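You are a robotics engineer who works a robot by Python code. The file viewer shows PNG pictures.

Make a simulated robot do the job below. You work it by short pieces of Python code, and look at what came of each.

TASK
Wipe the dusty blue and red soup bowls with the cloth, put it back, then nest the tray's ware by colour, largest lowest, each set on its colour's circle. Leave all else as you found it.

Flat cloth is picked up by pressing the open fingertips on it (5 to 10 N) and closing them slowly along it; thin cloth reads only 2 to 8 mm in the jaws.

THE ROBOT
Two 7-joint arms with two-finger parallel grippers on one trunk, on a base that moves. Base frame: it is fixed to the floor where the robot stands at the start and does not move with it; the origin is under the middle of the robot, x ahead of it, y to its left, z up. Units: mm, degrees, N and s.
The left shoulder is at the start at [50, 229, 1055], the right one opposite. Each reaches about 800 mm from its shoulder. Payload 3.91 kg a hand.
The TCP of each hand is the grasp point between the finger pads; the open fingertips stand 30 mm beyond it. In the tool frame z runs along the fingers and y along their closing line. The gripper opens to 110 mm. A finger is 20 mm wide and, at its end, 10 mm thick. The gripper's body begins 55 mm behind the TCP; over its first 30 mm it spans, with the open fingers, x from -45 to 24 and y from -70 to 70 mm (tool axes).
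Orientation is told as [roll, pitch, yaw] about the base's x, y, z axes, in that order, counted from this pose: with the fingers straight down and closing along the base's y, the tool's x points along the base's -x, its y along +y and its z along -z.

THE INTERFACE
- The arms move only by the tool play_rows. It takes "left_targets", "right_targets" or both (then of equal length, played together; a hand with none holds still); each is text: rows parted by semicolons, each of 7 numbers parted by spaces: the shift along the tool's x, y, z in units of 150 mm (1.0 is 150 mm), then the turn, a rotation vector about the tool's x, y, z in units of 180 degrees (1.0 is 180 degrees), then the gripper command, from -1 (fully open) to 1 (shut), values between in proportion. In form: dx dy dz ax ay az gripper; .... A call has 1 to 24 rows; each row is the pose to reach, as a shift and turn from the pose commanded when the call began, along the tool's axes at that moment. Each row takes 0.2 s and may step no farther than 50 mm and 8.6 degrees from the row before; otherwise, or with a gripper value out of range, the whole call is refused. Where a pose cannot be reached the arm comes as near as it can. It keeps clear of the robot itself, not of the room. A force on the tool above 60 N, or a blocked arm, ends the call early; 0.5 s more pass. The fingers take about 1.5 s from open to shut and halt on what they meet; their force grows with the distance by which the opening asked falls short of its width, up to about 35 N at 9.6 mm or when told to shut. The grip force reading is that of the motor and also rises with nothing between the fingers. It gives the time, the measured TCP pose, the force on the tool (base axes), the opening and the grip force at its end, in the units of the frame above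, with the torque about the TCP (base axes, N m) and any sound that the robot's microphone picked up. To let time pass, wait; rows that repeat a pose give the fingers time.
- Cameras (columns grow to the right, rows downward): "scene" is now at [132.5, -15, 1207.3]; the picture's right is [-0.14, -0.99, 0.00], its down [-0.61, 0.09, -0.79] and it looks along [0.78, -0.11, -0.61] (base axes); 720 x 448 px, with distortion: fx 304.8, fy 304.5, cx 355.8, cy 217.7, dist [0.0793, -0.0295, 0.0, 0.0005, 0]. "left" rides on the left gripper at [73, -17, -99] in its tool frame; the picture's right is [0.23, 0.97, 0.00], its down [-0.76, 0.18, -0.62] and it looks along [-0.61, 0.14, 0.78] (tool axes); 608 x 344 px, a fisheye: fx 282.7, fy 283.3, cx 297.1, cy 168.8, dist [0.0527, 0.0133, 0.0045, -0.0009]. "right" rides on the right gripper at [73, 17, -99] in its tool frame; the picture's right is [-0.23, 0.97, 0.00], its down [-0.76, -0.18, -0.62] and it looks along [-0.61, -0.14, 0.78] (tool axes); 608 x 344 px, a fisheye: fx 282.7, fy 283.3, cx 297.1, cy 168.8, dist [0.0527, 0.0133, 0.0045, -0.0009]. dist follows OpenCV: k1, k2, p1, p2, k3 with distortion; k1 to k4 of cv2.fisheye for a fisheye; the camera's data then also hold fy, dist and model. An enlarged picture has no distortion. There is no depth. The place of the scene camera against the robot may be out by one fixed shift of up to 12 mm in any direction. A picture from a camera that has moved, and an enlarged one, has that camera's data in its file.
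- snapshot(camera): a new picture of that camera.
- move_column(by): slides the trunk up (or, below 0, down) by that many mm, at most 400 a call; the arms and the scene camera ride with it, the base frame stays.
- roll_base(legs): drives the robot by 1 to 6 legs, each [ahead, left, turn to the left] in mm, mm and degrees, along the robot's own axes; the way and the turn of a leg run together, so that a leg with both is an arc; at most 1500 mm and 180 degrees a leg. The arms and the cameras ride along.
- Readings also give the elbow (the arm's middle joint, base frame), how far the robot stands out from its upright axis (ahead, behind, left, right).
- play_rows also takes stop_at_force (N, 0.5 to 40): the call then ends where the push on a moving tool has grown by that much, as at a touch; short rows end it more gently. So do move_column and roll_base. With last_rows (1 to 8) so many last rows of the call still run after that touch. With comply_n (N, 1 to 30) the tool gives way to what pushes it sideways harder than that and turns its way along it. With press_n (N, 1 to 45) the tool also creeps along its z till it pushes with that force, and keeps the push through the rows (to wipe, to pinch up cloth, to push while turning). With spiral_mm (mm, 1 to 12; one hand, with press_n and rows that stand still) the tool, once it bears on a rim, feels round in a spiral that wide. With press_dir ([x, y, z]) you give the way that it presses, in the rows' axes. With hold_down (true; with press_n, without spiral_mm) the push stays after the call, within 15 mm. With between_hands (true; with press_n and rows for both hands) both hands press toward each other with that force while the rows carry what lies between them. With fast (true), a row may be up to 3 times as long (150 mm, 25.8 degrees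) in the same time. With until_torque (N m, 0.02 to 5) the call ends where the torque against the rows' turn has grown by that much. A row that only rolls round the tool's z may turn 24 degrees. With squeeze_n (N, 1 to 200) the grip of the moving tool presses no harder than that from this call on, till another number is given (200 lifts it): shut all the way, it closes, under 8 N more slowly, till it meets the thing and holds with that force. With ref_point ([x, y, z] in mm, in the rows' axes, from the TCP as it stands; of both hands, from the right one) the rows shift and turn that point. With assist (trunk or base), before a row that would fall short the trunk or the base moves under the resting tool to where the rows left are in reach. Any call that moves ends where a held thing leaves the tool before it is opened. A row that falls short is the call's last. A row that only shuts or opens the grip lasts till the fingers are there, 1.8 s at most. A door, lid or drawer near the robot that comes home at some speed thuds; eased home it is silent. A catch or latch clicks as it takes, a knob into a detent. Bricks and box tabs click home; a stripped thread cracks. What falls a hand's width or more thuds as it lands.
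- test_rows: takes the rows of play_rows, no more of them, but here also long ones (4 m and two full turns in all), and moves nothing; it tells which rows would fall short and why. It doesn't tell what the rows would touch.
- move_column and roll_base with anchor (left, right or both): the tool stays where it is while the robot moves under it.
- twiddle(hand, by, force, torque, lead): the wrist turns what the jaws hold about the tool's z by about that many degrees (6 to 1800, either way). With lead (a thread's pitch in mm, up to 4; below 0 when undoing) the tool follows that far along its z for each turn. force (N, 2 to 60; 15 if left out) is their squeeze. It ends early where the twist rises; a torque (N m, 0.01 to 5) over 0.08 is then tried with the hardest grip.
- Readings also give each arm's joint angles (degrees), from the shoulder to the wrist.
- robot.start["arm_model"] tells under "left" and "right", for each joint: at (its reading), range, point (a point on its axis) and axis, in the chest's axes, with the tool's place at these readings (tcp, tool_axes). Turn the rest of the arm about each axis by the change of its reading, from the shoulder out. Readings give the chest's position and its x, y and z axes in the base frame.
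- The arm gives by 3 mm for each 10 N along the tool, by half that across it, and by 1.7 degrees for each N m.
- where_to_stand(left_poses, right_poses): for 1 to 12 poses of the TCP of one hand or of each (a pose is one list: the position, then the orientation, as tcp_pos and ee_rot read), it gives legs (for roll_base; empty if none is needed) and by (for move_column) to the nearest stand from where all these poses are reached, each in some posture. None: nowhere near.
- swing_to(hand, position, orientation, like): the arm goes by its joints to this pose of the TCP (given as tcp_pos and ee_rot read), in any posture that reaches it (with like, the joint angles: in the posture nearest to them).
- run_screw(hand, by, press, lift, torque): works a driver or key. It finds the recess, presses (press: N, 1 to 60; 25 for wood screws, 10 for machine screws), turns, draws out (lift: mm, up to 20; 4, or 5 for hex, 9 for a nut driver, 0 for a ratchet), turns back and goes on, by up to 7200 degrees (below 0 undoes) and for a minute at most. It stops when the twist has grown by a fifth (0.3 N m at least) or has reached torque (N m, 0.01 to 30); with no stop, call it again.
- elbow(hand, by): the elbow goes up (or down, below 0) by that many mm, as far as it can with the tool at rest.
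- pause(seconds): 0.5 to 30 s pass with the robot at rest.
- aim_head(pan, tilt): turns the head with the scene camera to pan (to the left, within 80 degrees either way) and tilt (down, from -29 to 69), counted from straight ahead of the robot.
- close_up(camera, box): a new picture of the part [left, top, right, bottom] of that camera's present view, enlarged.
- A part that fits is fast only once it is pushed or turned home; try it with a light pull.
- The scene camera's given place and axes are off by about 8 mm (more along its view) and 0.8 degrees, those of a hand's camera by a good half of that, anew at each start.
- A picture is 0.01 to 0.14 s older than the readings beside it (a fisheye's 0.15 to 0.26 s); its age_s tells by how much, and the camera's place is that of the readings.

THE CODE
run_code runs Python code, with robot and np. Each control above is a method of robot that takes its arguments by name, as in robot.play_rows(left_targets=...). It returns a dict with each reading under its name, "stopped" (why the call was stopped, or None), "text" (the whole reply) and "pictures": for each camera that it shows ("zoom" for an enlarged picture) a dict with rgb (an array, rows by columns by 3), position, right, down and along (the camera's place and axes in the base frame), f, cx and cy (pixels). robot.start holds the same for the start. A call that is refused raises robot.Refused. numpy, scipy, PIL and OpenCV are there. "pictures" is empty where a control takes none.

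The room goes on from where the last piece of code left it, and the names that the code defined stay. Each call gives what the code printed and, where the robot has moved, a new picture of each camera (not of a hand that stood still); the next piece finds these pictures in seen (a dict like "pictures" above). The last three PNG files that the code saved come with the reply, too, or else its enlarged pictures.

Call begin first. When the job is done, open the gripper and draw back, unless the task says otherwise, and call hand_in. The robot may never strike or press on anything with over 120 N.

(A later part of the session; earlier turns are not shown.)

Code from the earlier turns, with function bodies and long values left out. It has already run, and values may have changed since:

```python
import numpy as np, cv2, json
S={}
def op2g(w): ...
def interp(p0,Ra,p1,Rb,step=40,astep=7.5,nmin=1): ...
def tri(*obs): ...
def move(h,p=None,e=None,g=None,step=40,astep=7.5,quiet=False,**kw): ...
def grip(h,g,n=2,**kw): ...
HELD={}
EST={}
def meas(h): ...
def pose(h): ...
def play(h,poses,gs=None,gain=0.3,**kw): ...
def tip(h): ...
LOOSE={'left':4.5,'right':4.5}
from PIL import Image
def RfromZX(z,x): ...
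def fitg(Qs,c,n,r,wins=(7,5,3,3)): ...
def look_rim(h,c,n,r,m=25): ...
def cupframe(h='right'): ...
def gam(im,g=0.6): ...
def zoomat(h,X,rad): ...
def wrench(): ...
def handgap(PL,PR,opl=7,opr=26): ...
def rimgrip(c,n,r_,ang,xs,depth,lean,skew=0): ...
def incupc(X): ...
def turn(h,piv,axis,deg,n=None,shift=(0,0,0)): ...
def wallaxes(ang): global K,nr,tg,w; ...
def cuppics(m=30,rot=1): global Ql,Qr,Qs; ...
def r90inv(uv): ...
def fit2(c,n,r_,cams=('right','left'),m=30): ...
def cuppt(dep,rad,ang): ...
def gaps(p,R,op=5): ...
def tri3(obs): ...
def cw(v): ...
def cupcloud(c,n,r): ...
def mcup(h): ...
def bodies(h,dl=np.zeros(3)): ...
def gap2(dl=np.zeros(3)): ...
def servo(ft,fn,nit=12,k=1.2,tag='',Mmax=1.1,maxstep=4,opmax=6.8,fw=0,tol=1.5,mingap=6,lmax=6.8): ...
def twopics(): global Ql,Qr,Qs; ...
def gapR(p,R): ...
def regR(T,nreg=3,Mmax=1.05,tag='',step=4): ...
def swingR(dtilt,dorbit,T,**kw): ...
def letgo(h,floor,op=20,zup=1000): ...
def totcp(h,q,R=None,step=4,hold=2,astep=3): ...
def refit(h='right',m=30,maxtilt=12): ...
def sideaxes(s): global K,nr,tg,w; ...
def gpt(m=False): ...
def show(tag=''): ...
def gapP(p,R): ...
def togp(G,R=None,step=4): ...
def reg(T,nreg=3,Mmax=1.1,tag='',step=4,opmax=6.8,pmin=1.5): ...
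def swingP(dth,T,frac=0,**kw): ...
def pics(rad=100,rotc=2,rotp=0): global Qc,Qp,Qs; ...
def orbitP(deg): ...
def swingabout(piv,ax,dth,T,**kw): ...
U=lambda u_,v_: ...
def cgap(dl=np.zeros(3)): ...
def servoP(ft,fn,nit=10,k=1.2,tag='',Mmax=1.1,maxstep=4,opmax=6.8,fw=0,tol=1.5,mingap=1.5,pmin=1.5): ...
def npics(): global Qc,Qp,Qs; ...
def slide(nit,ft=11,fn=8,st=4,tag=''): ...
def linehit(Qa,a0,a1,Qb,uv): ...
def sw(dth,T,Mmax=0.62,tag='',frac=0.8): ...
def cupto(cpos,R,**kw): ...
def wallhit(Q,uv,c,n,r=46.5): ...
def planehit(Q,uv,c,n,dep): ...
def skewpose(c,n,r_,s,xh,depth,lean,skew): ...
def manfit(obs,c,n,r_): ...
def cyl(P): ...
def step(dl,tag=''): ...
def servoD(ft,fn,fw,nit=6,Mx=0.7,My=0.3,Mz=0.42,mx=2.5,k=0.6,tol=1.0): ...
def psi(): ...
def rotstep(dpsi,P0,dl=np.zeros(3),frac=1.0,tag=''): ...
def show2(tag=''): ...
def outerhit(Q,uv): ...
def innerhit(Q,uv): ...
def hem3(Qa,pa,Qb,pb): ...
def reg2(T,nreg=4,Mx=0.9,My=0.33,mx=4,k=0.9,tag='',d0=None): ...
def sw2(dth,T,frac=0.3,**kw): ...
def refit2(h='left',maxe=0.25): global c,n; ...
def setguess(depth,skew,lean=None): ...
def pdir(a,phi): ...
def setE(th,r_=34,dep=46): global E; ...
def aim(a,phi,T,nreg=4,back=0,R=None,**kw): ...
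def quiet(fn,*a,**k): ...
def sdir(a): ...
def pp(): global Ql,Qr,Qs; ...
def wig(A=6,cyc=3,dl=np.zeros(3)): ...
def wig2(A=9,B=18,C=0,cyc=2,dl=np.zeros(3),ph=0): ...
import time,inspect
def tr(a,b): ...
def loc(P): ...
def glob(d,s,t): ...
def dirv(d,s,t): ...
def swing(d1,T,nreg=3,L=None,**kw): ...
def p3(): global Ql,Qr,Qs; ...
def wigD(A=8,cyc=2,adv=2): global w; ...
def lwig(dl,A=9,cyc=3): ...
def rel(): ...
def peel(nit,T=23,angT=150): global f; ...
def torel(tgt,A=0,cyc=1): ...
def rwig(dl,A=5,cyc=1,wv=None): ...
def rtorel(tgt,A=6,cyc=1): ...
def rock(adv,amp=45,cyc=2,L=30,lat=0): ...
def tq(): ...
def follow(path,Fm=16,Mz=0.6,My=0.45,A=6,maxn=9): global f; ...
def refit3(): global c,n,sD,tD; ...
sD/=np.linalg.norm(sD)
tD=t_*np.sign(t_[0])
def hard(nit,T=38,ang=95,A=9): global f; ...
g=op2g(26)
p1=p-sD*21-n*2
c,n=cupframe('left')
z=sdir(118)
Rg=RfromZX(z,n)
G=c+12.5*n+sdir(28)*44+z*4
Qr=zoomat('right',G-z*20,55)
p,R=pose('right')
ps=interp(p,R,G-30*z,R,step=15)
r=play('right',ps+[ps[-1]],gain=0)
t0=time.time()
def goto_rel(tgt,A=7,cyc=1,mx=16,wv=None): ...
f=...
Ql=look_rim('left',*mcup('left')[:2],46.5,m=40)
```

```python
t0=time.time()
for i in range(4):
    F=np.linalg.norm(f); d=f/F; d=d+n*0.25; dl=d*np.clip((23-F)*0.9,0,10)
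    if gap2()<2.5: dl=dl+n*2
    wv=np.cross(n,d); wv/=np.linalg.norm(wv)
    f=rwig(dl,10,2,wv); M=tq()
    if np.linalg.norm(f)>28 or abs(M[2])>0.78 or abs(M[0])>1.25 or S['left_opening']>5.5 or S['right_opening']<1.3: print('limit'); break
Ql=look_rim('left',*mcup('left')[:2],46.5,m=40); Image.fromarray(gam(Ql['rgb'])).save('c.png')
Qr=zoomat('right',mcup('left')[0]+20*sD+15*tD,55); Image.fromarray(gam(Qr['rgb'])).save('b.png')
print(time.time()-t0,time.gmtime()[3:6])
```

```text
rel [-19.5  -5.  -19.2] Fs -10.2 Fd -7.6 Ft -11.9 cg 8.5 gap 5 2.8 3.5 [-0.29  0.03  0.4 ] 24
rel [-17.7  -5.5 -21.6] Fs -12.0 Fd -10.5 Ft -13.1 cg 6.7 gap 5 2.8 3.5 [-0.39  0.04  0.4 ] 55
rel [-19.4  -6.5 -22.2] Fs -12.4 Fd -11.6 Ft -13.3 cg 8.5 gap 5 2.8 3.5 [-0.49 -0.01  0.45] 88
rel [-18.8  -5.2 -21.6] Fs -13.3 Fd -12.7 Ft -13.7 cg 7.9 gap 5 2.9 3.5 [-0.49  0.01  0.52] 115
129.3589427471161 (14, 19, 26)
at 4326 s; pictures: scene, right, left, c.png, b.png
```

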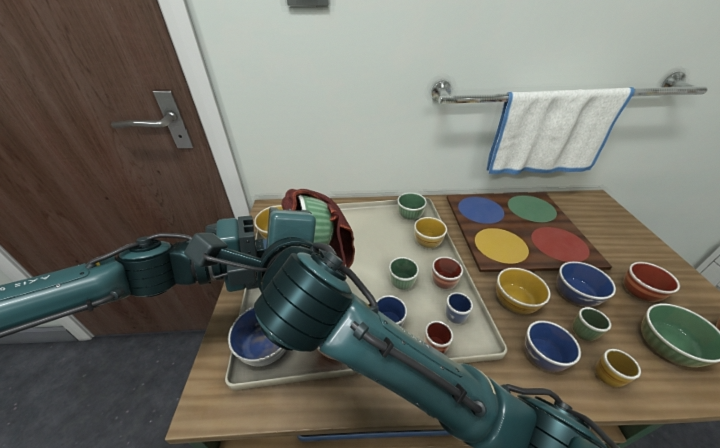

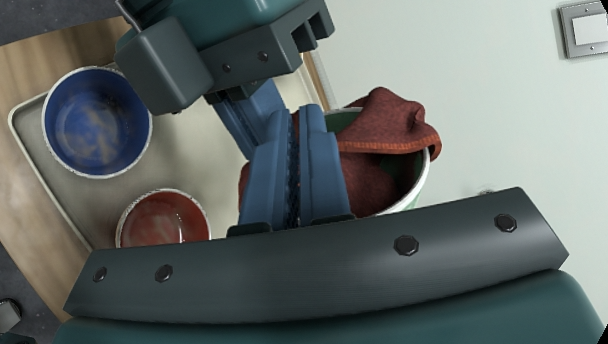

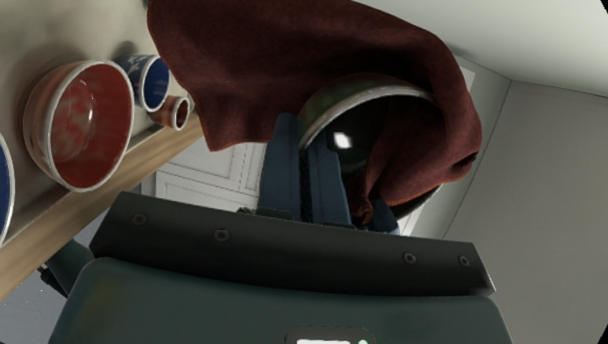

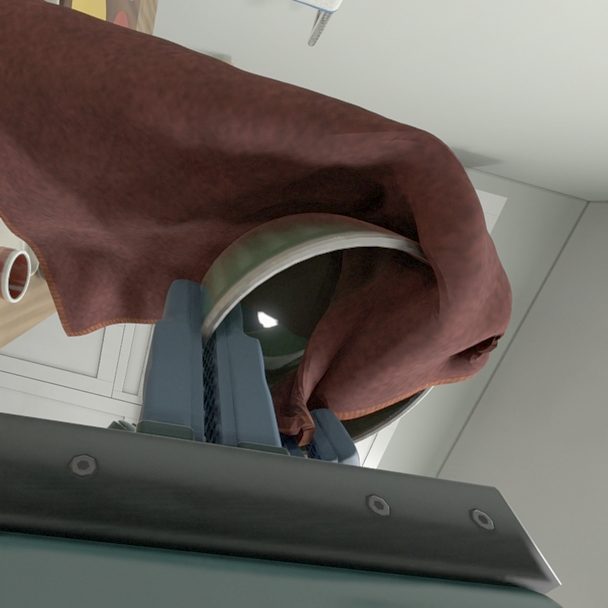

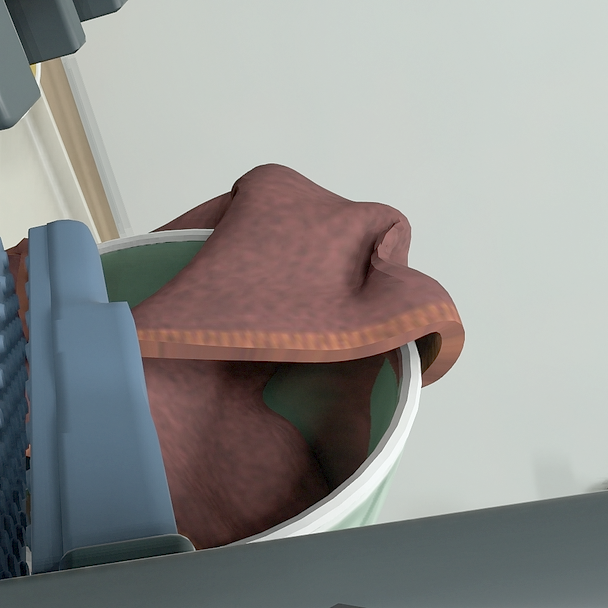

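```python
t0=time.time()
p,R=pose('right'); g=op2g(22); p1=p-f/np.linalg.norm(f)*15; z=R[:,2]
r=play('right',[(p1,R)]*3+[(p1,R)]*1+[(p1-z*d,R) for d in (12,35,55)],[1,1,1]+[g]*4,gain=0); print(r['stopped'],S['right_force'])
LOOSE['left']=7;LOOSE['right']=4.5;EST['left']=meas('left');EST['right']=meas('right')
c,n=cupframe('left')
z=sdir(118); Rg=RfromZX(z,n); G=c+12.5*n+sdir(28)*49+z*14
move('right',G-z*(30+75),Rg,g=op2g(40)); print(S['right_joint angles'],cgap(),gap2())
Qr=zoomat('right',G-z*25,55); Image.fromarray(gam(Qr['rgb'])).save('b.png')
Ql=look_rim('left',*mcup('left')[:2],46.5,m=40); Image.fromarray(gam(Ql['rgb'])).save('c.png')
print(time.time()-t0,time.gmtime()[3:6])
```

```text
None [1.1, 0.5, -0.4]
right p=[604.4, -14.9, 1117.5] rot=[60.1, 17.4, -78.9] F=[0.0, -0.6, 1.2] open=40.4 gf=0.1
[41.2, -5.9, -48.7, 123.2, -2.0, -99.7, 141.0] 15.989865908594284 23.835962757879745
23.392811059951782 (14, 20, 9)
at 4330 s; pictures: scene, right, left, b.png, c.png
```

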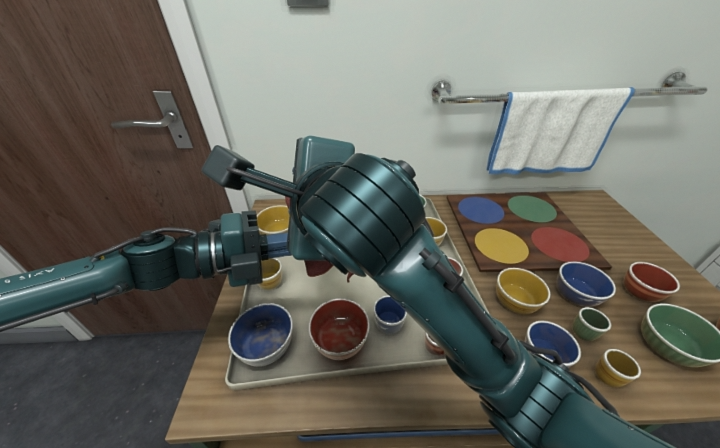

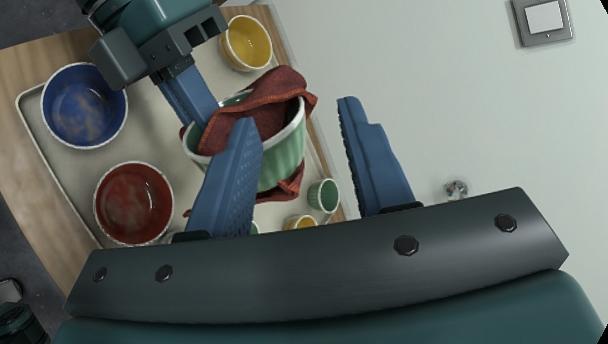

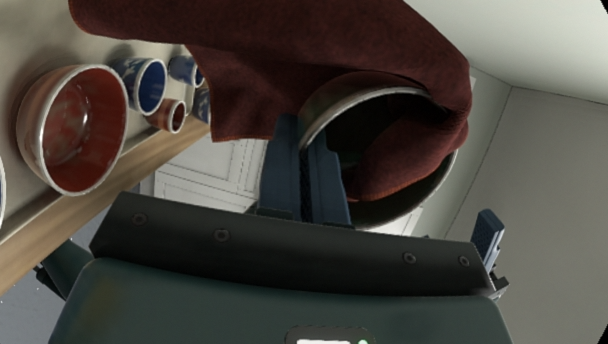

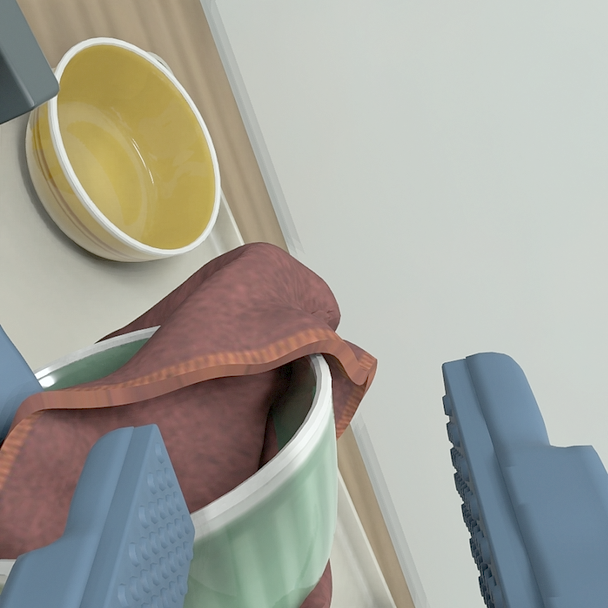

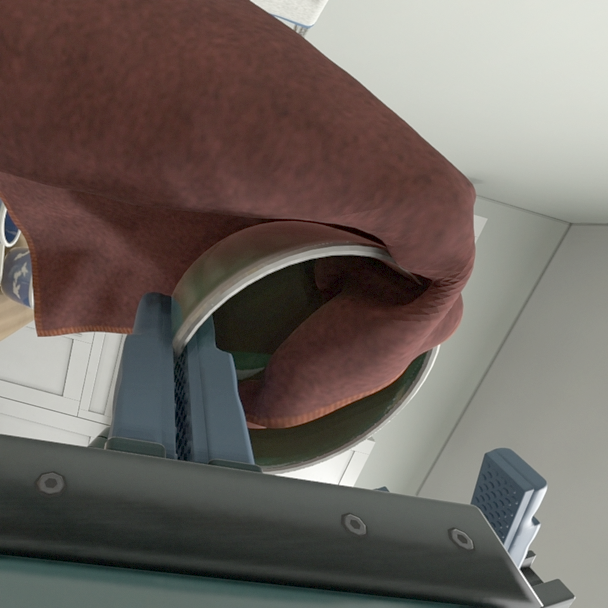

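```python
t0=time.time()
z=sdir(143); Rg=RfromZX(z,n); G=c+12*n+sdir(53)*52+z*24
move('right',G-z*(30+70),Rg,g=op2g(42)); print(S['right_joint angles'],cgap(),gap2())
p,R=pose('right'); ps=interp(p,R,G-30*z,R,step=18)
r=play('right',ps+[ps[-1]],gain=0); print(r['stopped'],S['right_force'],cgap(),gap2())
grip('right',1.0,n=2,squeeze_n=35); print(S['right_opening'],S['right_grasp_force'],S['right_force'])
GP=np.array([0,0,10.]); LOOSE['left']=60;LOOSE['right']=60; print(rel())
if S['right_opening']>1.2:
    f=rwig(n*14+sD*6-tD*6,5,1,sdir(130))
    for i in range(5):
        F=np.linalg.norm(f); M=tq()
        if S['left_opening']>6.3 or S['right_opening']<1.2 or abs(M[1])>0.68: print('limit'); break
        r_=rel(); f=rwig(n*np.clip((15-F)*1.4,0,18)+(sD*5 if r_[1]<50 else 0)-(tD*6 if r_[2]>15 else 0),11,1 if F<8 else 2,sdir(115))
        if rel()[0]<-110: break
Ql=look_rim('left',*mcup('left')[:2],46.5,m=50); Image.fromarray(gam(Ql['rgb'])).save('c.png')
print(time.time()-t0,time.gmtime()[3:6])
```

```text
right p=[656.8, -6.3, 1121.2] rot=[35.1, 17.2, -79.2] F=[-0.3, -0.2, -1.4] open=42.5 gf=0.0
[56.6, -9.4, -37.4, 100.1, 26.3, -108.1, 137.9] 2.6321942306289667 13.182232896524184
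None [0.3, -0.3, 0.6] 1.8829722288859967 2.159688817764688
7.5 34.9 [-4.4, 0.5, -0.6]
[-12.33  26.43  39.03]
rel [-20.5  30.3  35.8] Fs 3.0 Fd -5.7 Ft 1.2 cg 8.7 gap 9 2.4 7.6 [-0.31  0.22  0.1 ] 33
rel [-25.4  36.7  32.8] Fs 1.7 Fd -10.4 Ft -3.4 cg 12.9 gap 13 3.0 7.1 [-0.61  0.43  0.31] 46
rel [-28.7  39.   28.4] Fs 3.5 Fd -13.3 Ft -5.0 cg 15.5 gap 16 3.1 7.0 [-0.81  0.48  0.52] 66
rel [-35.3  41.4  26. ] Fs 4.1 Fd -9.1 Ft -5.9 cg 22.7 gap 17 2.9 7.0 [-0.53  0.36  0.6 ] 85
rel [-37.5  47.9  18.8] Fs 4.7 Fd -10.9 Ft -6.4 cg 24.5 gap 15 3.2 7.0 [-0.7   0.35  0.63] 102
rel [-39.4  53.1  13.3] Fs 4.5 Fd -10.0 Ft -6.8 cg 26.6 gap 16 4.1 7.0 [-0.66  0.33  0.63] 123
127.9284029006958 (14, 22, 34)
at 4352 s; pictures: scene, right, left, c.png
```

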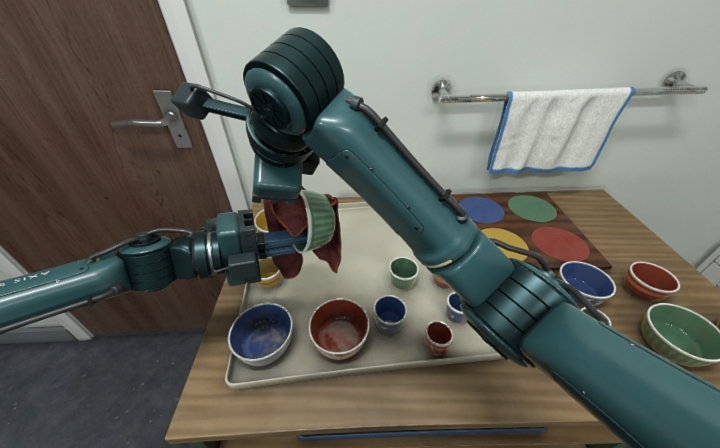

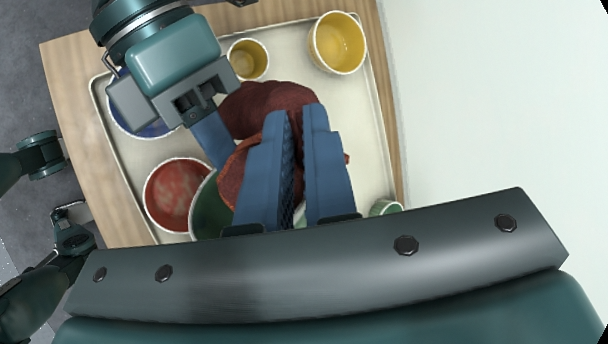

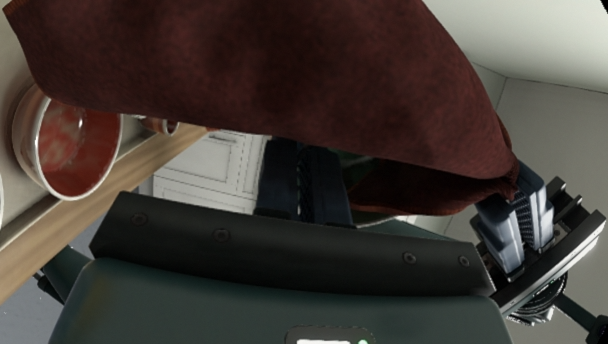

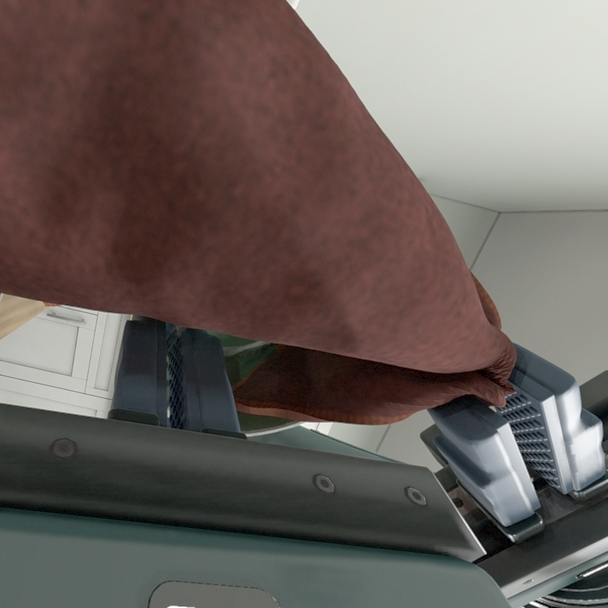

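```python
t0=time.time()
def cont(nit,T=16,tt=-3,ss=5,A=13):
    global f
    for i in range(nit):
        F=np.linalg.norm(f); M=tq()
        if S['left_opening']>6.3 or S['right_opening']<1.2 or abs(M[1])>0.68: print('limit'); break
        dl=n*np.clip((T-f@n)*1.2,-2,18)+sD*np.clip((ss-f@sD)*1.5,-3,6)+tD*np.clip((tt-f@tD)*1.5,-6,6)
        if gap2()<10: dl=dl+sD*6
        f=rwig(dl,A,1 if F<8 else 2,sdir(115))
        if rel()[0]<-125: break
cont(4,T=14.5)
Qs=zoomat('scene',mcup('left')[0]+10*sD,85); Image.fromarray(gam(Qs['rgb'])).save('a.png')
print(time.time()-t0,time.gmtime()[3:6])
```

```text
rel [-44.9  54.3  15.8] Fs 5.7 Fd -11.2 Ft -4.1 cg 31.7 gap 14 3.6 6.7 [-0.67  0.34  0.49] 28
rel [-46.5  52.7  17.8] Fs 5.1 Fd -12.3 Ft -2.0 cg 33.0 gap 13 3.7 6.7 [-0.76  0.34  0.39] 48
rel [-49.6  52.   16.7] Fs 4.3 Fd -12.5 Ft -3.9 cg 36.2 gap 11 3.4 6.7 [-0.79  0.38  0.41] 66
rel [-49.4  52.8  18. ] Fs 5.5 Fd -13.4 Ft -2.8 cg 35.9 gap 12 3.3 6.7 [-0.82  0.39  0.34] 83
87.41009020805359 (14, 24, 15)
at 4367 s; pictures: scene, right, a.png
```

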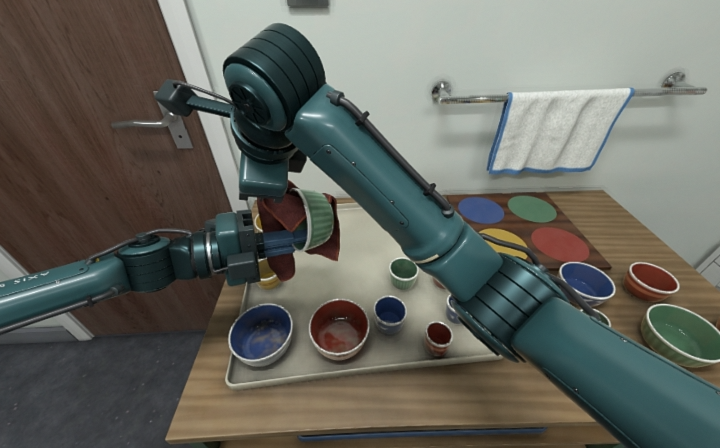

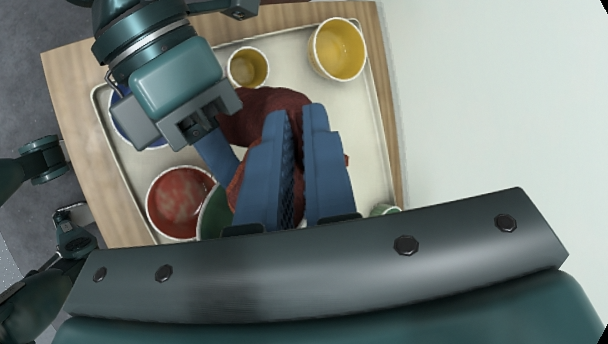

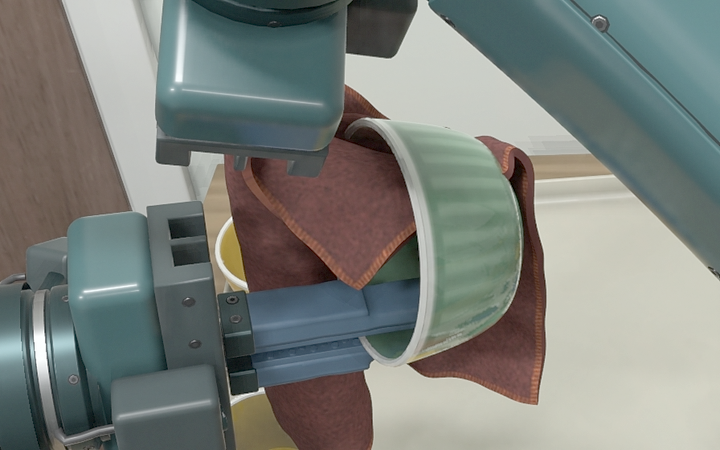

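```python
t0=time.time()
cont(4,T=20,tt=-2,ss=8,A=20)
Qs=zoomat('scene',mcup('left')[0]+10*sD,85); Image.fromarray(gam(Qs['rgb'])).save('a.png')
print(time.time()-t0,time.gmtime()[3:6])
```

```text
rel [-60.5  56.2  16.9] Fs 5.3 Fd -12.5 Ft -1.5 cg 47.2 gap 15 3.8 5.8 [-0.73  0.37  0.29] 18
rel [-69.8  60.7  14.4] Fs 4.8 Fd -12.3 Ft -1.1 cg 56.1 gap 20 3.8 5.8 [-0.69  0.38  0.27] 36
rel [-73.9  63.6  13.9] Fs 7.3 Fd -15.8 Ft -1.1 cg 59.2 gap 24 4.3 5.7 [-0.93  0.45  0.32] 52
rel [-78.8  63.9  14.2] Fs 7.1 Fd -16.9 Ft -1.7 cg 59.5 gap 25 4.4 5.7 [-0.98  0.45  0.38] 67
71.64224076271057 (14, 25, 38)
at 4381 s; pictures: scene, right, a.png
```

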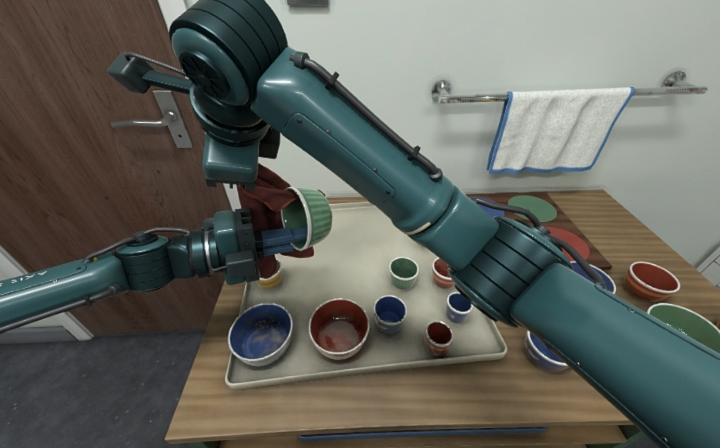

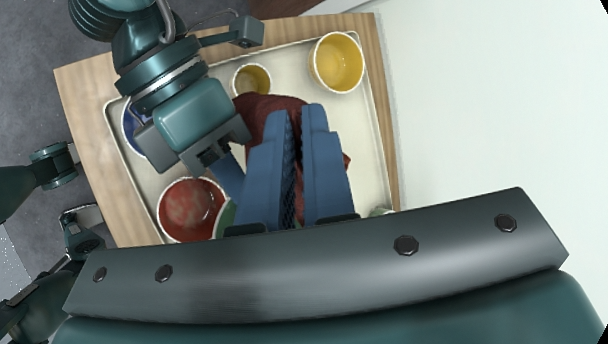

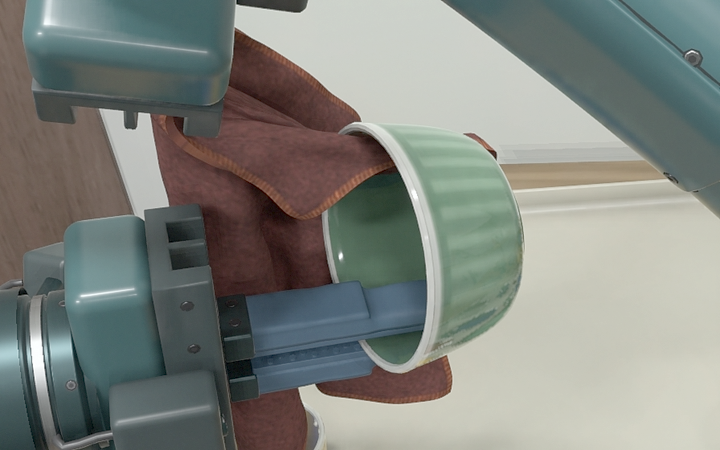

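```python
t0=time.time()
def cont2(nit,T=19,A=24):
    global f
    for i in range(nit):
        F=np.linalg.norm(f); M=tq()
        if S['left_opening']>6.5 or S['right_opening']<1.2 or abs(M[1])>0.68: print('limit'); break
        d=n*0.88+sD*0.45-tD*0.08
        f=rwig(d*np.clip((T-F)*1.3+2,0,20),A if F>6 else 5,2 if F>6 else 0,sdir(110))
        if rel()[0]<-150: break
cont2(3,20)
Qs=zoomat('scene',mcup('left')[0]+10*sD,85); Image.fromarray(gam(Qs['rgb'])).save('a.png')
print(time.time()-t0,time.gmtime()[3:6])
```

```text
rel [-81.8  65.5  14.2] Fs 7.7 Fd -17.2 Ft -1.1 cg 60.7 gap 27 4.8 5.7 [-0.93  0.47  0.29] 18
rel [-87.5  67.8  13. ] Fs 8.7 Fd -18.7 Ft -1.4 cg 63.9 gap 30 5.2 5.7 [-1.06  0.45  0.26] 33
rel [-85.7  66.7  13.7] Fs 8.0 Fd -17.1 Ft -1.0 cg 62.3 gap 29 5.3 5.7 [-0.91  0.45  0.25] 49
54.509705543518066 (14, 26, 45)
at 4393 s; pictures: scene, right, a.png
```

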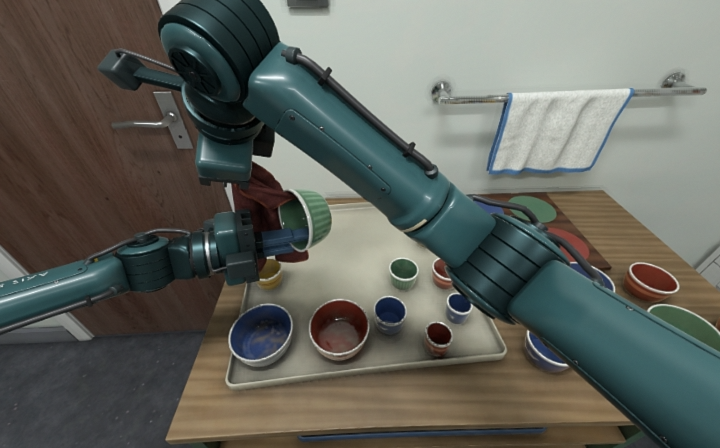

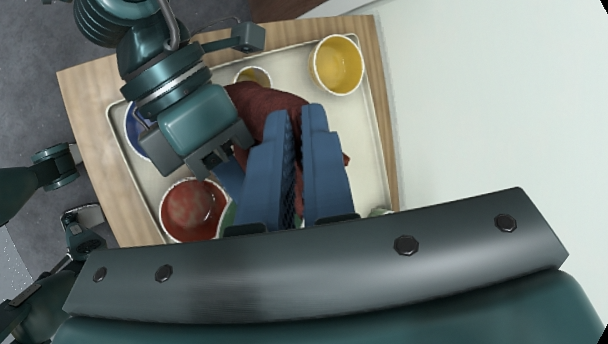

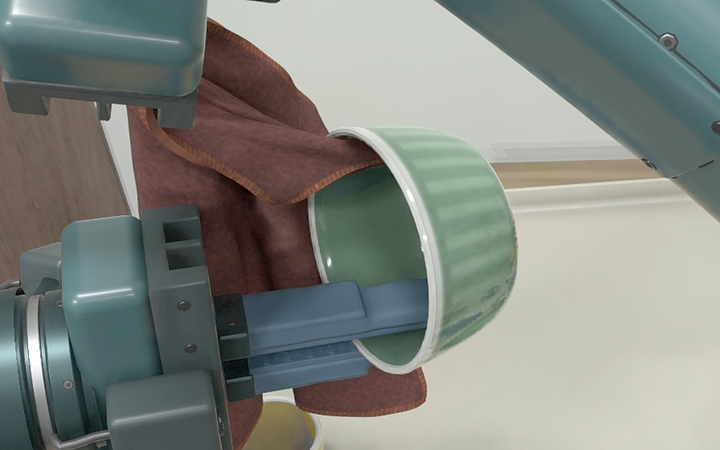

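```python
t0=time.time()
f=rwig(-n*12+tD*22+sD*3,0,0)
f=rwig(-n*12+tD*18+sD*6,10,1,sdir(135))
for i in range(3):
    F=np.linalg.norm(f); M=tq()
    if S['left_opening']>6.5 or S['right_opening']<1.2 or abs(M[1])>0.6: print('limit'); break
    d=n*0.75+sdir(40)*0.66
    f=rwig(d*np.clip((20-F)*1.2+2,0,20),26 if F>6 else 5,2 if F>6 else 0,sdir(135))
Qs=zoomat('scene',mcup('left')[0]+10*sD,85); Image.fromarray(gam(Qs['rgb'])).save('a.png')
print(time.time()-t0,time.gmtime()[3:6])
```

```text
rel [-78.6  71.8  30.6] Fs 7.7 Fd -12.4 Ft 3.4 cg 55.9 gap 35 4.6 5.7 [-0.61  0.27 -0.02] 6
rel [-68.8  73.9  46.1] Fs 9.3 Fd -10.8 Ft 7.8 cg 49.7 gap 44 4.5 5.7 [-0.42  0.22 -0.25] 29
rel [-71.9  83.   48.2] Fs 6.8 Fd -10.8 Ft 7.2 cg 56.4 gap 53 4.4 4.6 [-0.46  0.24 -0.21] 58
rel [-76.   82.   50.1] Fs 9.4 Fd -15.0 Ft 9.2 cg 55.6 gap 54 4.4 4.7 [-0.7   0.33 -0.31] 74
rel [-75.8  84.4  50.4] Fs 10.2 Fd -16.2 Ft 9.5 cg 57.9 gap 56 4.4 4.7 [-0.75  0.35 -0.33] 87
91.38623476028442 (14, 28, 39)
at 4406 s; pictures: scene, right, left, a.png
```

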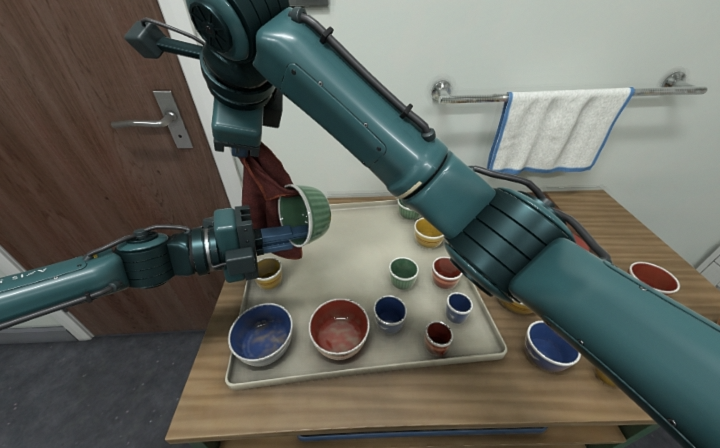

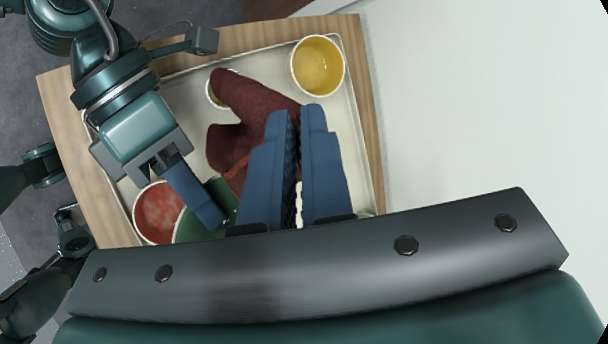

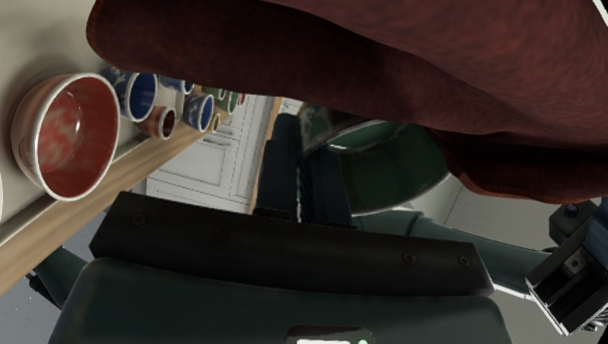

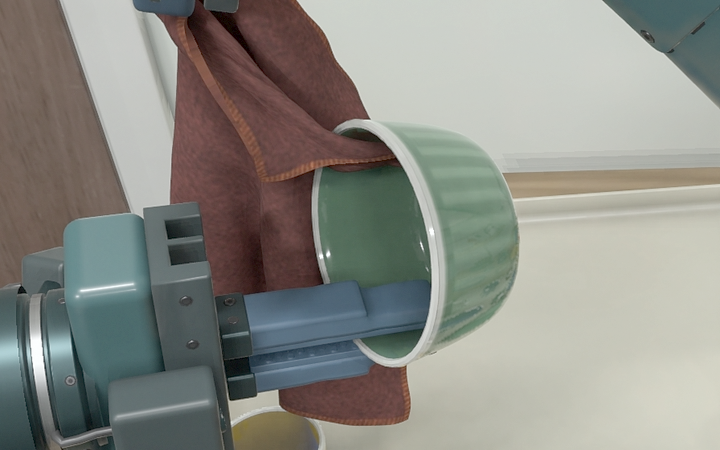

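```python
t0=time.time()
anchor=np.array([5,27,33.]); 
def pulses(adv=3):
    global f
    p,R=pose('right'); d=f/np.linalg.norm(f); u=sdir(50)-d*(d@sdir(50)); u/=np.linalg.norm(u); v=np.cross(d,u); L=115; ps=[]
    def at(a,b,e):
        dd=d+np.tan(np.radians(a))*u+np.tan(np.radians(b))*v; dd/=np.linalg.norm(dd); return (p+dd*(L+e)-d*L,R)
    for a,b in ((-8,18),(-8,-18),(-22,0),(6,0)):
        ps+=[at(a*0.5,b*0.3,-24),at(a,b,-20),at(a,b,-2+adv),at(a,b,adv)]+[at(a*0.8,b*0.5,-8)]
    ps+=[at(0,0,adv)]*4
    r=play('right',ps,gain=0)
    if r['stopped'] or 'out of reach' in r['text']: print('STOP/SHORT',r['stopped'],[l for l in r['text'].split('\n') if 'out of reach' in l]); EST['right']=meas('right')
    f=np.array(S['left_force'])+[0,0,0.9]
    print('rel',rel().round(1),'Fs %.1f Fd %.1f Ft %.1f'%(f@sD,-f@n,f@tD),S['left_opening'],S['right_opening'],tq().round(2),'%.0f'%(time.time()-t0))
pulses(-3)
if S['left_opening']<6 and np.linalg.norm(f)>3: pulses(np.clip((19-np.linalg.norm(f))*1.0,0,15))
Qs=zoomat('scene',mcup('left')[0]+10*sD,85); Image.fromarray(gam(Qs['rgb'])).save('a.png')
print(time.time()-t0,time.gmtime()[3:6])
```

```text
rel [-75.9  82.2  49.1] Fs 10.0 Fd -14.7 Ft 8.6 4.4 4.6 [-0.63  0.36 -0.22] 27
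rel [-75.8  82.1  49.4] Fs 10.7 Fd -14.9 Ft 9.1 4.4 4.6 [-0.65  0.34 -0.25] 48
53.001476764678955 (14, 29, 59)
at 4419 s; pictures: scene, a.png
```

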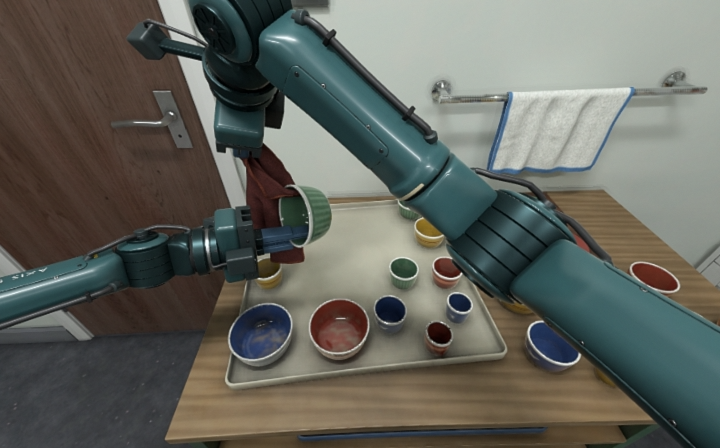

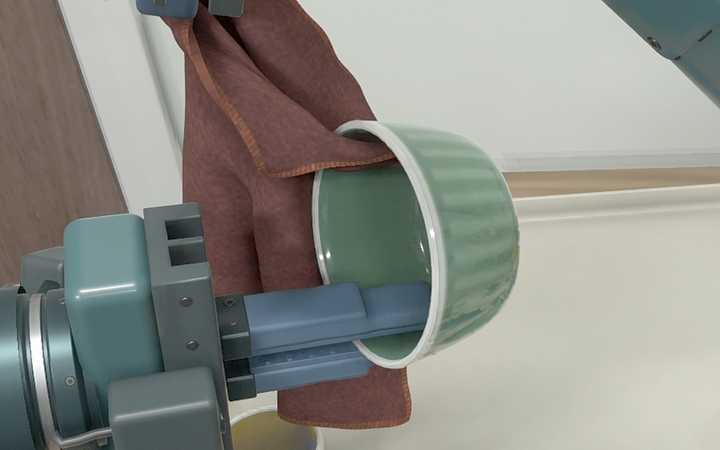

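```python
t0=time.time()
p,R=pose('right'); g=op2g(36); p1=p-n*55-sD*35+tD*0; z=R[:,2]
ps=interp(p,R,p1,R,step=22); r=play('right',ps+[(p1,R)]*2+[(p1-z*d,R) for d in (15,45,75)],[1]*len(ps)+[g]*5,gain=0); print(r['stopped'],S['right_force'])
LOOSE['left']=7;LOOSE['right']=4.5;EST['left']=meas('left');EST['right']=meas('right')
c,n=cupframe('left')
z=sdir(112); Rg=RfromZX(z,n); G=c+20*n+sD*25+tD*15
move('right',G-z*(30+80),Rg,g=op2g(40)); print(S['right_joint angles'],cgap(),gap2())
Qr=zoomat('right',c+10*n+10*sD,75); Image.fromarray(gam(Qr['rgb'])).save('b.png')
Ql=look_rim('left',c,n,46.5,m=50); Image.fromarray(gam(Ql['rgb'])).save('c.png')
from scipy.spatial.transform import Rotation as Rot
p,R=meas('left'); piv=p+R[:,2]*10
for a in (-25,-12,0,12,25):
    Rr=Rot.from_rotvec(R[:,1]*np.radians(a)).as_matrix()
    try:
        c1,n1,N,e=fitg([Qr,Ql],piv+Rr@(c-piv),Rr@n,46.5,wins=(25,16,10,7,5,3)); print(a,c1.round(1),n1.round(2),N,'%.2f'%e)
    except Exception as ex: print(a,ex)
print(c,n,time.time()-t0,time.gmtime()[3:6])
```

```text
None [-0.1, 0.2, -0.1]
right p=[572.2, -8.4, 1102.5] rot=[66.2, 17.3, -79.0] F=[-0.1, 0.1, 0.0] open=40.7 gf=0.1
[49.6, 3.6, -65.8, 128.3, -4.0, -99.6, 161.4] 26.900299009650183 30.975565376461258
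-25 [ 659.9   16.  1030.7] [-0.21  0.84  0.51] 31 0.30
-12 [ 646.6    5.2 1034.3] [-0.53  0.78  0.34] 48 0.06
0 [ 648.5    3.2 1033.4] [-0.52  0.81  0.29] 65 0.13
12 [ 648.5    3.2 1033.4] [-0.52  0.81  0.29] 65 0.13
25 [ 648.5    3.2 1033.4] [-0.52  0.81  0.29] 65 0.13
[ 655.32    9.84 1029.45] [-0.18  0.94  0.3 ] 29.371949672698975 (14, 30, 45)
at 4424 s; pictures: scene, right, left, b.png, c.png
```

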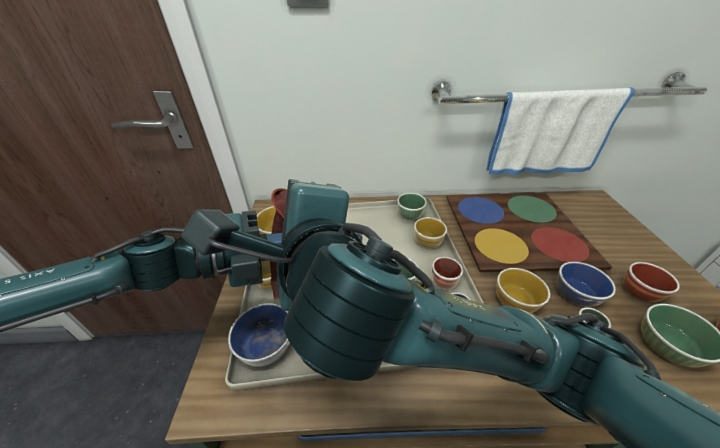

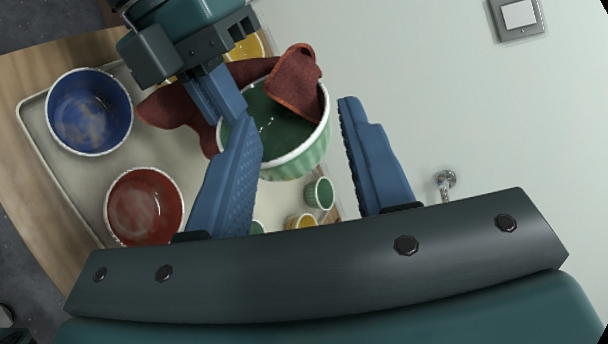

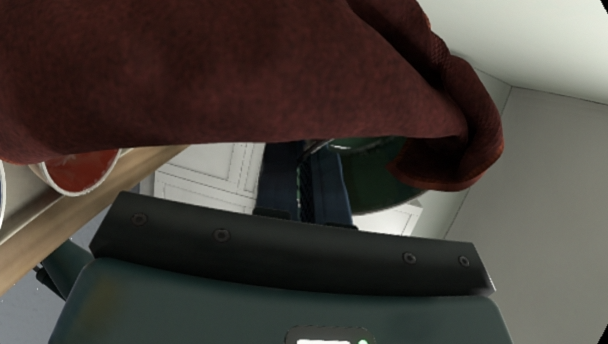

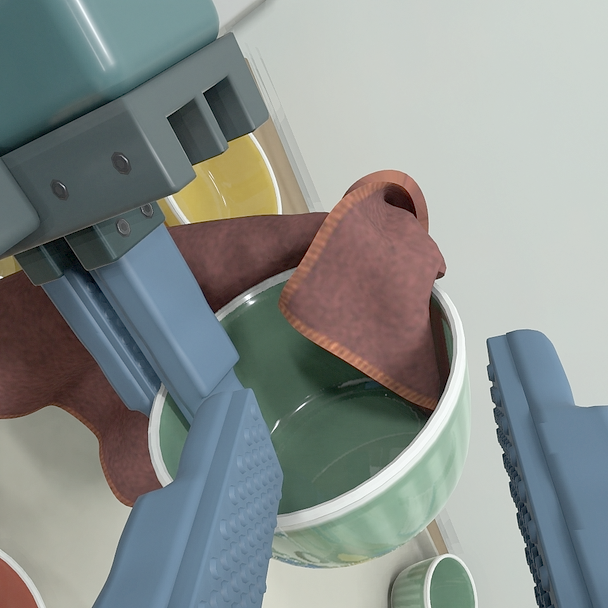

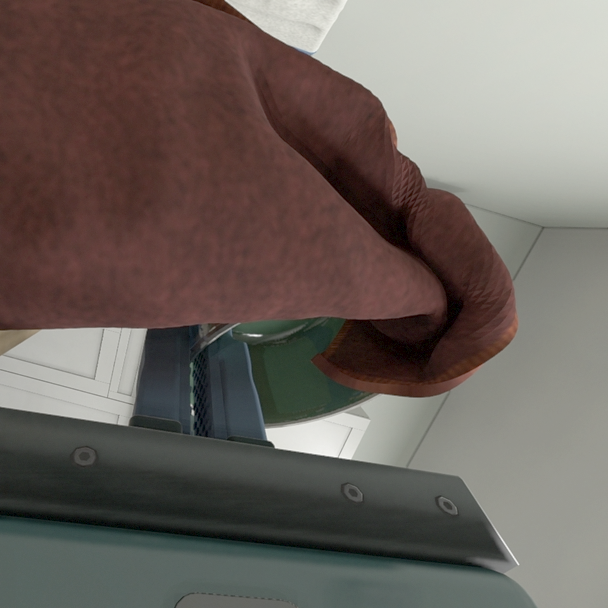

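```python
p,R=meas('left'); c1=np.array([648.5,3.2,1033.4]); n1=np.array([-0.52,0.81,0.29]); n1/=np.linalg.norm(n1)
HELD['left'].update(c=R.T@(c1-p),n=R.T@n1); c,n=c1,n1
sD=c-p; sD=sD-n*(sD@n); sD/=np.linalg.norm(sD); t_=np.cross(sD,n); tD=t_*np.sign(t_[0]); print('tip',cyl(p+30*R[:,2]),sD,tD,R[:,1])
for nm,a,b in (('D',(281,303),(314,360)),('A2',(345,205),(430,392)),('A3',(385,175),(515,325)),('h',(325,345),(348,322))):
    P,e=tri((Qr,*a),(Ql,*b)); print(nm,cyl(P),loc(P),e,P)
print(innerhit(Qr,(432,408)))
print(loc(tip('right')),pose('right')[1].T@np.array([n,sD,tD]).T)
```

```text
tip dep 34.8 r 42.5 az -169 [-0.03 -0.35  0.93] [0.86 0.47 0.21] [ 0.03 -0.14  0.99]
D dep -5.9 r 25.7 az 123 [ -5.9 -13.8  21.6] [0.0, 0.0] [ 664.4   23.1 1026.7]
A2 dep -24.6 r 40.0 az 79 [-24.6   7.7  39.2] [0.1, 0.1] [ 669.1   38.9 1055.9]
A3 dep -18.0 r 63.3 az 82 [-18.    8.6  62.7] [2.5, 2.5] [ 692.6   44.4 1059.7]
h dep 8.9 r 24.3 az 95 [ 8.9 -2.  24.2] [4.9, 4.9] [ 673.9    8.2 1034. ]
dep 46.2 r 32.8 az 61
[-40.3  55.3 -32. ] [[ 0.94 -0.05  0.35]
 [-0.13  0.87  0.48]
 [-0.33 -0.49  0.81]]
at 4424 s; pictures: none, as the robot has not moved
```

```python
t0=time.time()
p,R=pose('right'); z=R[:,2]; G=glob(-18,3,32)+z*9
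g=op2g(44)
ps=interp(p,R,G-z*(30+50),R,step=20)+interp(G-z*80,R,G-30*z,R,step=15)
print([round(gapP(*q),1) for q in ps])
r=play('right',ps+[ps[-1]],[g]*(len(ps)+1),gain=0); print(r['stopped'],S['right_force'],cgap(),gap2())
grip('right',1.0,n=2,squeeze_n=35); print(S['right_opening'],S['right_grasp_force'],S['right_force'])
GP=np.array([0,0,22.]); LOOSE['left']=60;LOOSE['right']=60; print(rel())
if S['right_opening']>1.2:
    f=rwig(n*10+sdir(40)*24,4,1,sdir(150))
    for i in range(4):
        F=np.linalg.norm(f); M=tq()
        if S['left_opening']>6.3 or S['right_opening']<1.2 or abs(M[1])>0.55: print('limit'); break
        d=n*0.9+sdir(50)*0.42
        f=rwig(d*np.clip((16-F)*1.3+1,0,18),18 if F>5 else 8,2 if F>5 else 1,sdir(150))
        if rel()[0]<-105: break
Qs=zoomat('scene',mcup('left')[0]+10*sD,85); Image.fromarray(gam(Qs['rgb'])).save('a.png')
print(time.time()-t0,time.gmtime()[3:6])
```

```text
[28.0, 23.4, 21.3, 21.4, 19.5, 15.4, 7.4]
None [0.2, 0.0, 1.0] 4.595899999138454 8.222192188320355
4.0 5.5 [0.1, -0.3, 0.6]
[-19.44   2.47  33.65]
rel [-28.8  21.3  49.5] Fs -0.4 Fd -0.2 Ft -0.2 cg 12.6 gap 9 4.4 4.0 [-0.01 -0.02  0.  ] 33
rel [-39.3  26.4  52.8] Fs 0.8 Fd -5.2 Ft 1.4 cg 22.1 gap 9 4.4 4.0 [-0.37  0.12  0.01] 42
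rel [-53.9  31.8  56.9] Fs 0.6 Fd -5.3 Ft 2.5 cg 35.4 gap 14 4.4 2.0 [-0.37  0.2  -0.04] 61
rel [-58.6  30.9  60. ] Fs 2.0 Fd -11.6 Ft 5.0 cg 38.9 gap 15 4.2 2.0 [-0.79  0.32  0.03] 78
rel [-62.1  31.3  60.6] Fs 1.8 Fd -14.1 Ft 6.4 cg 41.7 gap 15 4.8 2.0 [-0.99  0.4   0.01] 96
101.49066734313965 (14, 33, 6)
at 4446 s; pictures: scene, right, left, a.png
```

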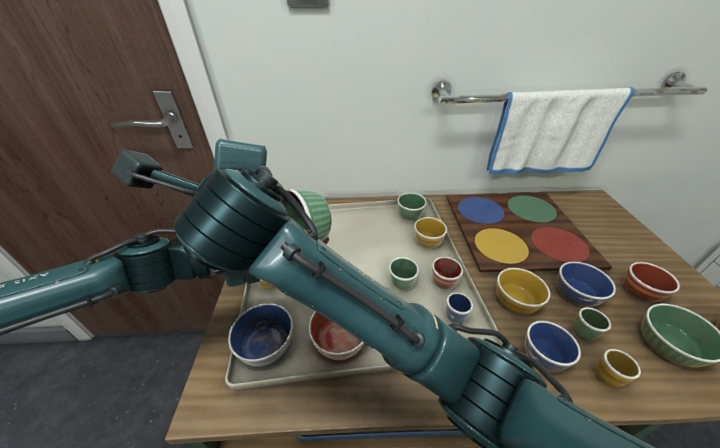

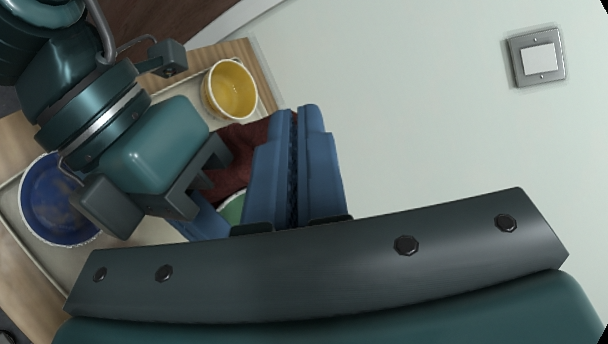

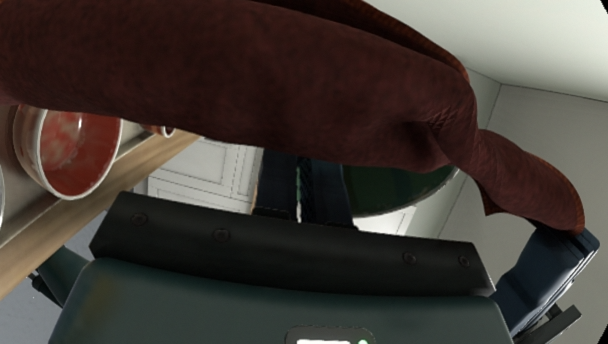

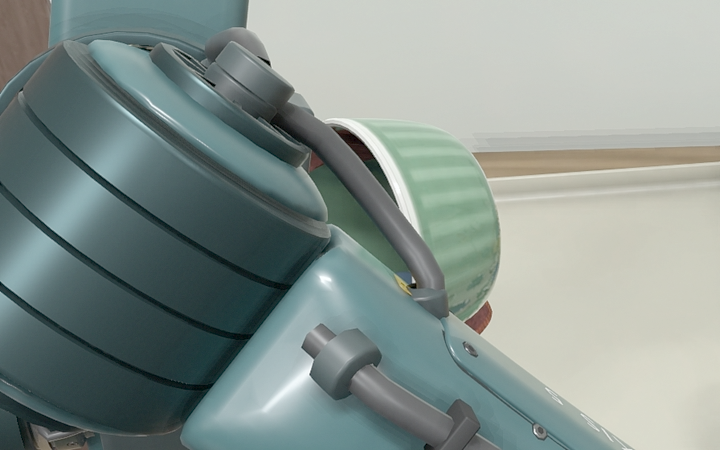

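```python
t0=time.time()
f=rwig(sdir(40)*22-n*9,22,2,sdir(150))
for i in range(2):
    F=np.linalg.norm(f); M=tq()
    if S['left_opening']>6.3 or S['right_opening']<1.2 or abs(M[1])>0.55: print('limit'); break
    f=rwig((f/F if F>3 else n)*np.clip((19-F)*1.3+1,0,18),26 if F>5 else 8,2 if F>5 else 1,sdir(150))
Ql=look_rim('left',*mcup('left')[:2],46.5,m=50); Image.fromarray(gam(Ql['rgb'])).save('c.png')
print(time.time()-t0,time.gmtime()[3:6])
```

```text
rel [-54.9  42.3  68.5] Fs 6.9 Fd -13.9 Ft 11.6 cg 37.2 gap 30 4.5 2.0 [-1.02  0.33 -0.2 ] 28
rel [-53.4  42.   68.2] Fs 7.6 Fd -14.0 Ft 11.9 cg 35.9 gap 30 4.5 2.0 [-1.01  0.35 -0.18] 45
rel [-52.8  42.4  69.5] Fs 7.4 Fd -14.1 Ft 11.9 cg 36.1 gap 30 4.5 2.0 [-0.99  0.35 -0.2 ] 60
65.18309378623962 (14, 34, 25)
at 4458 s; pictures: scene, right, left, c.png
```

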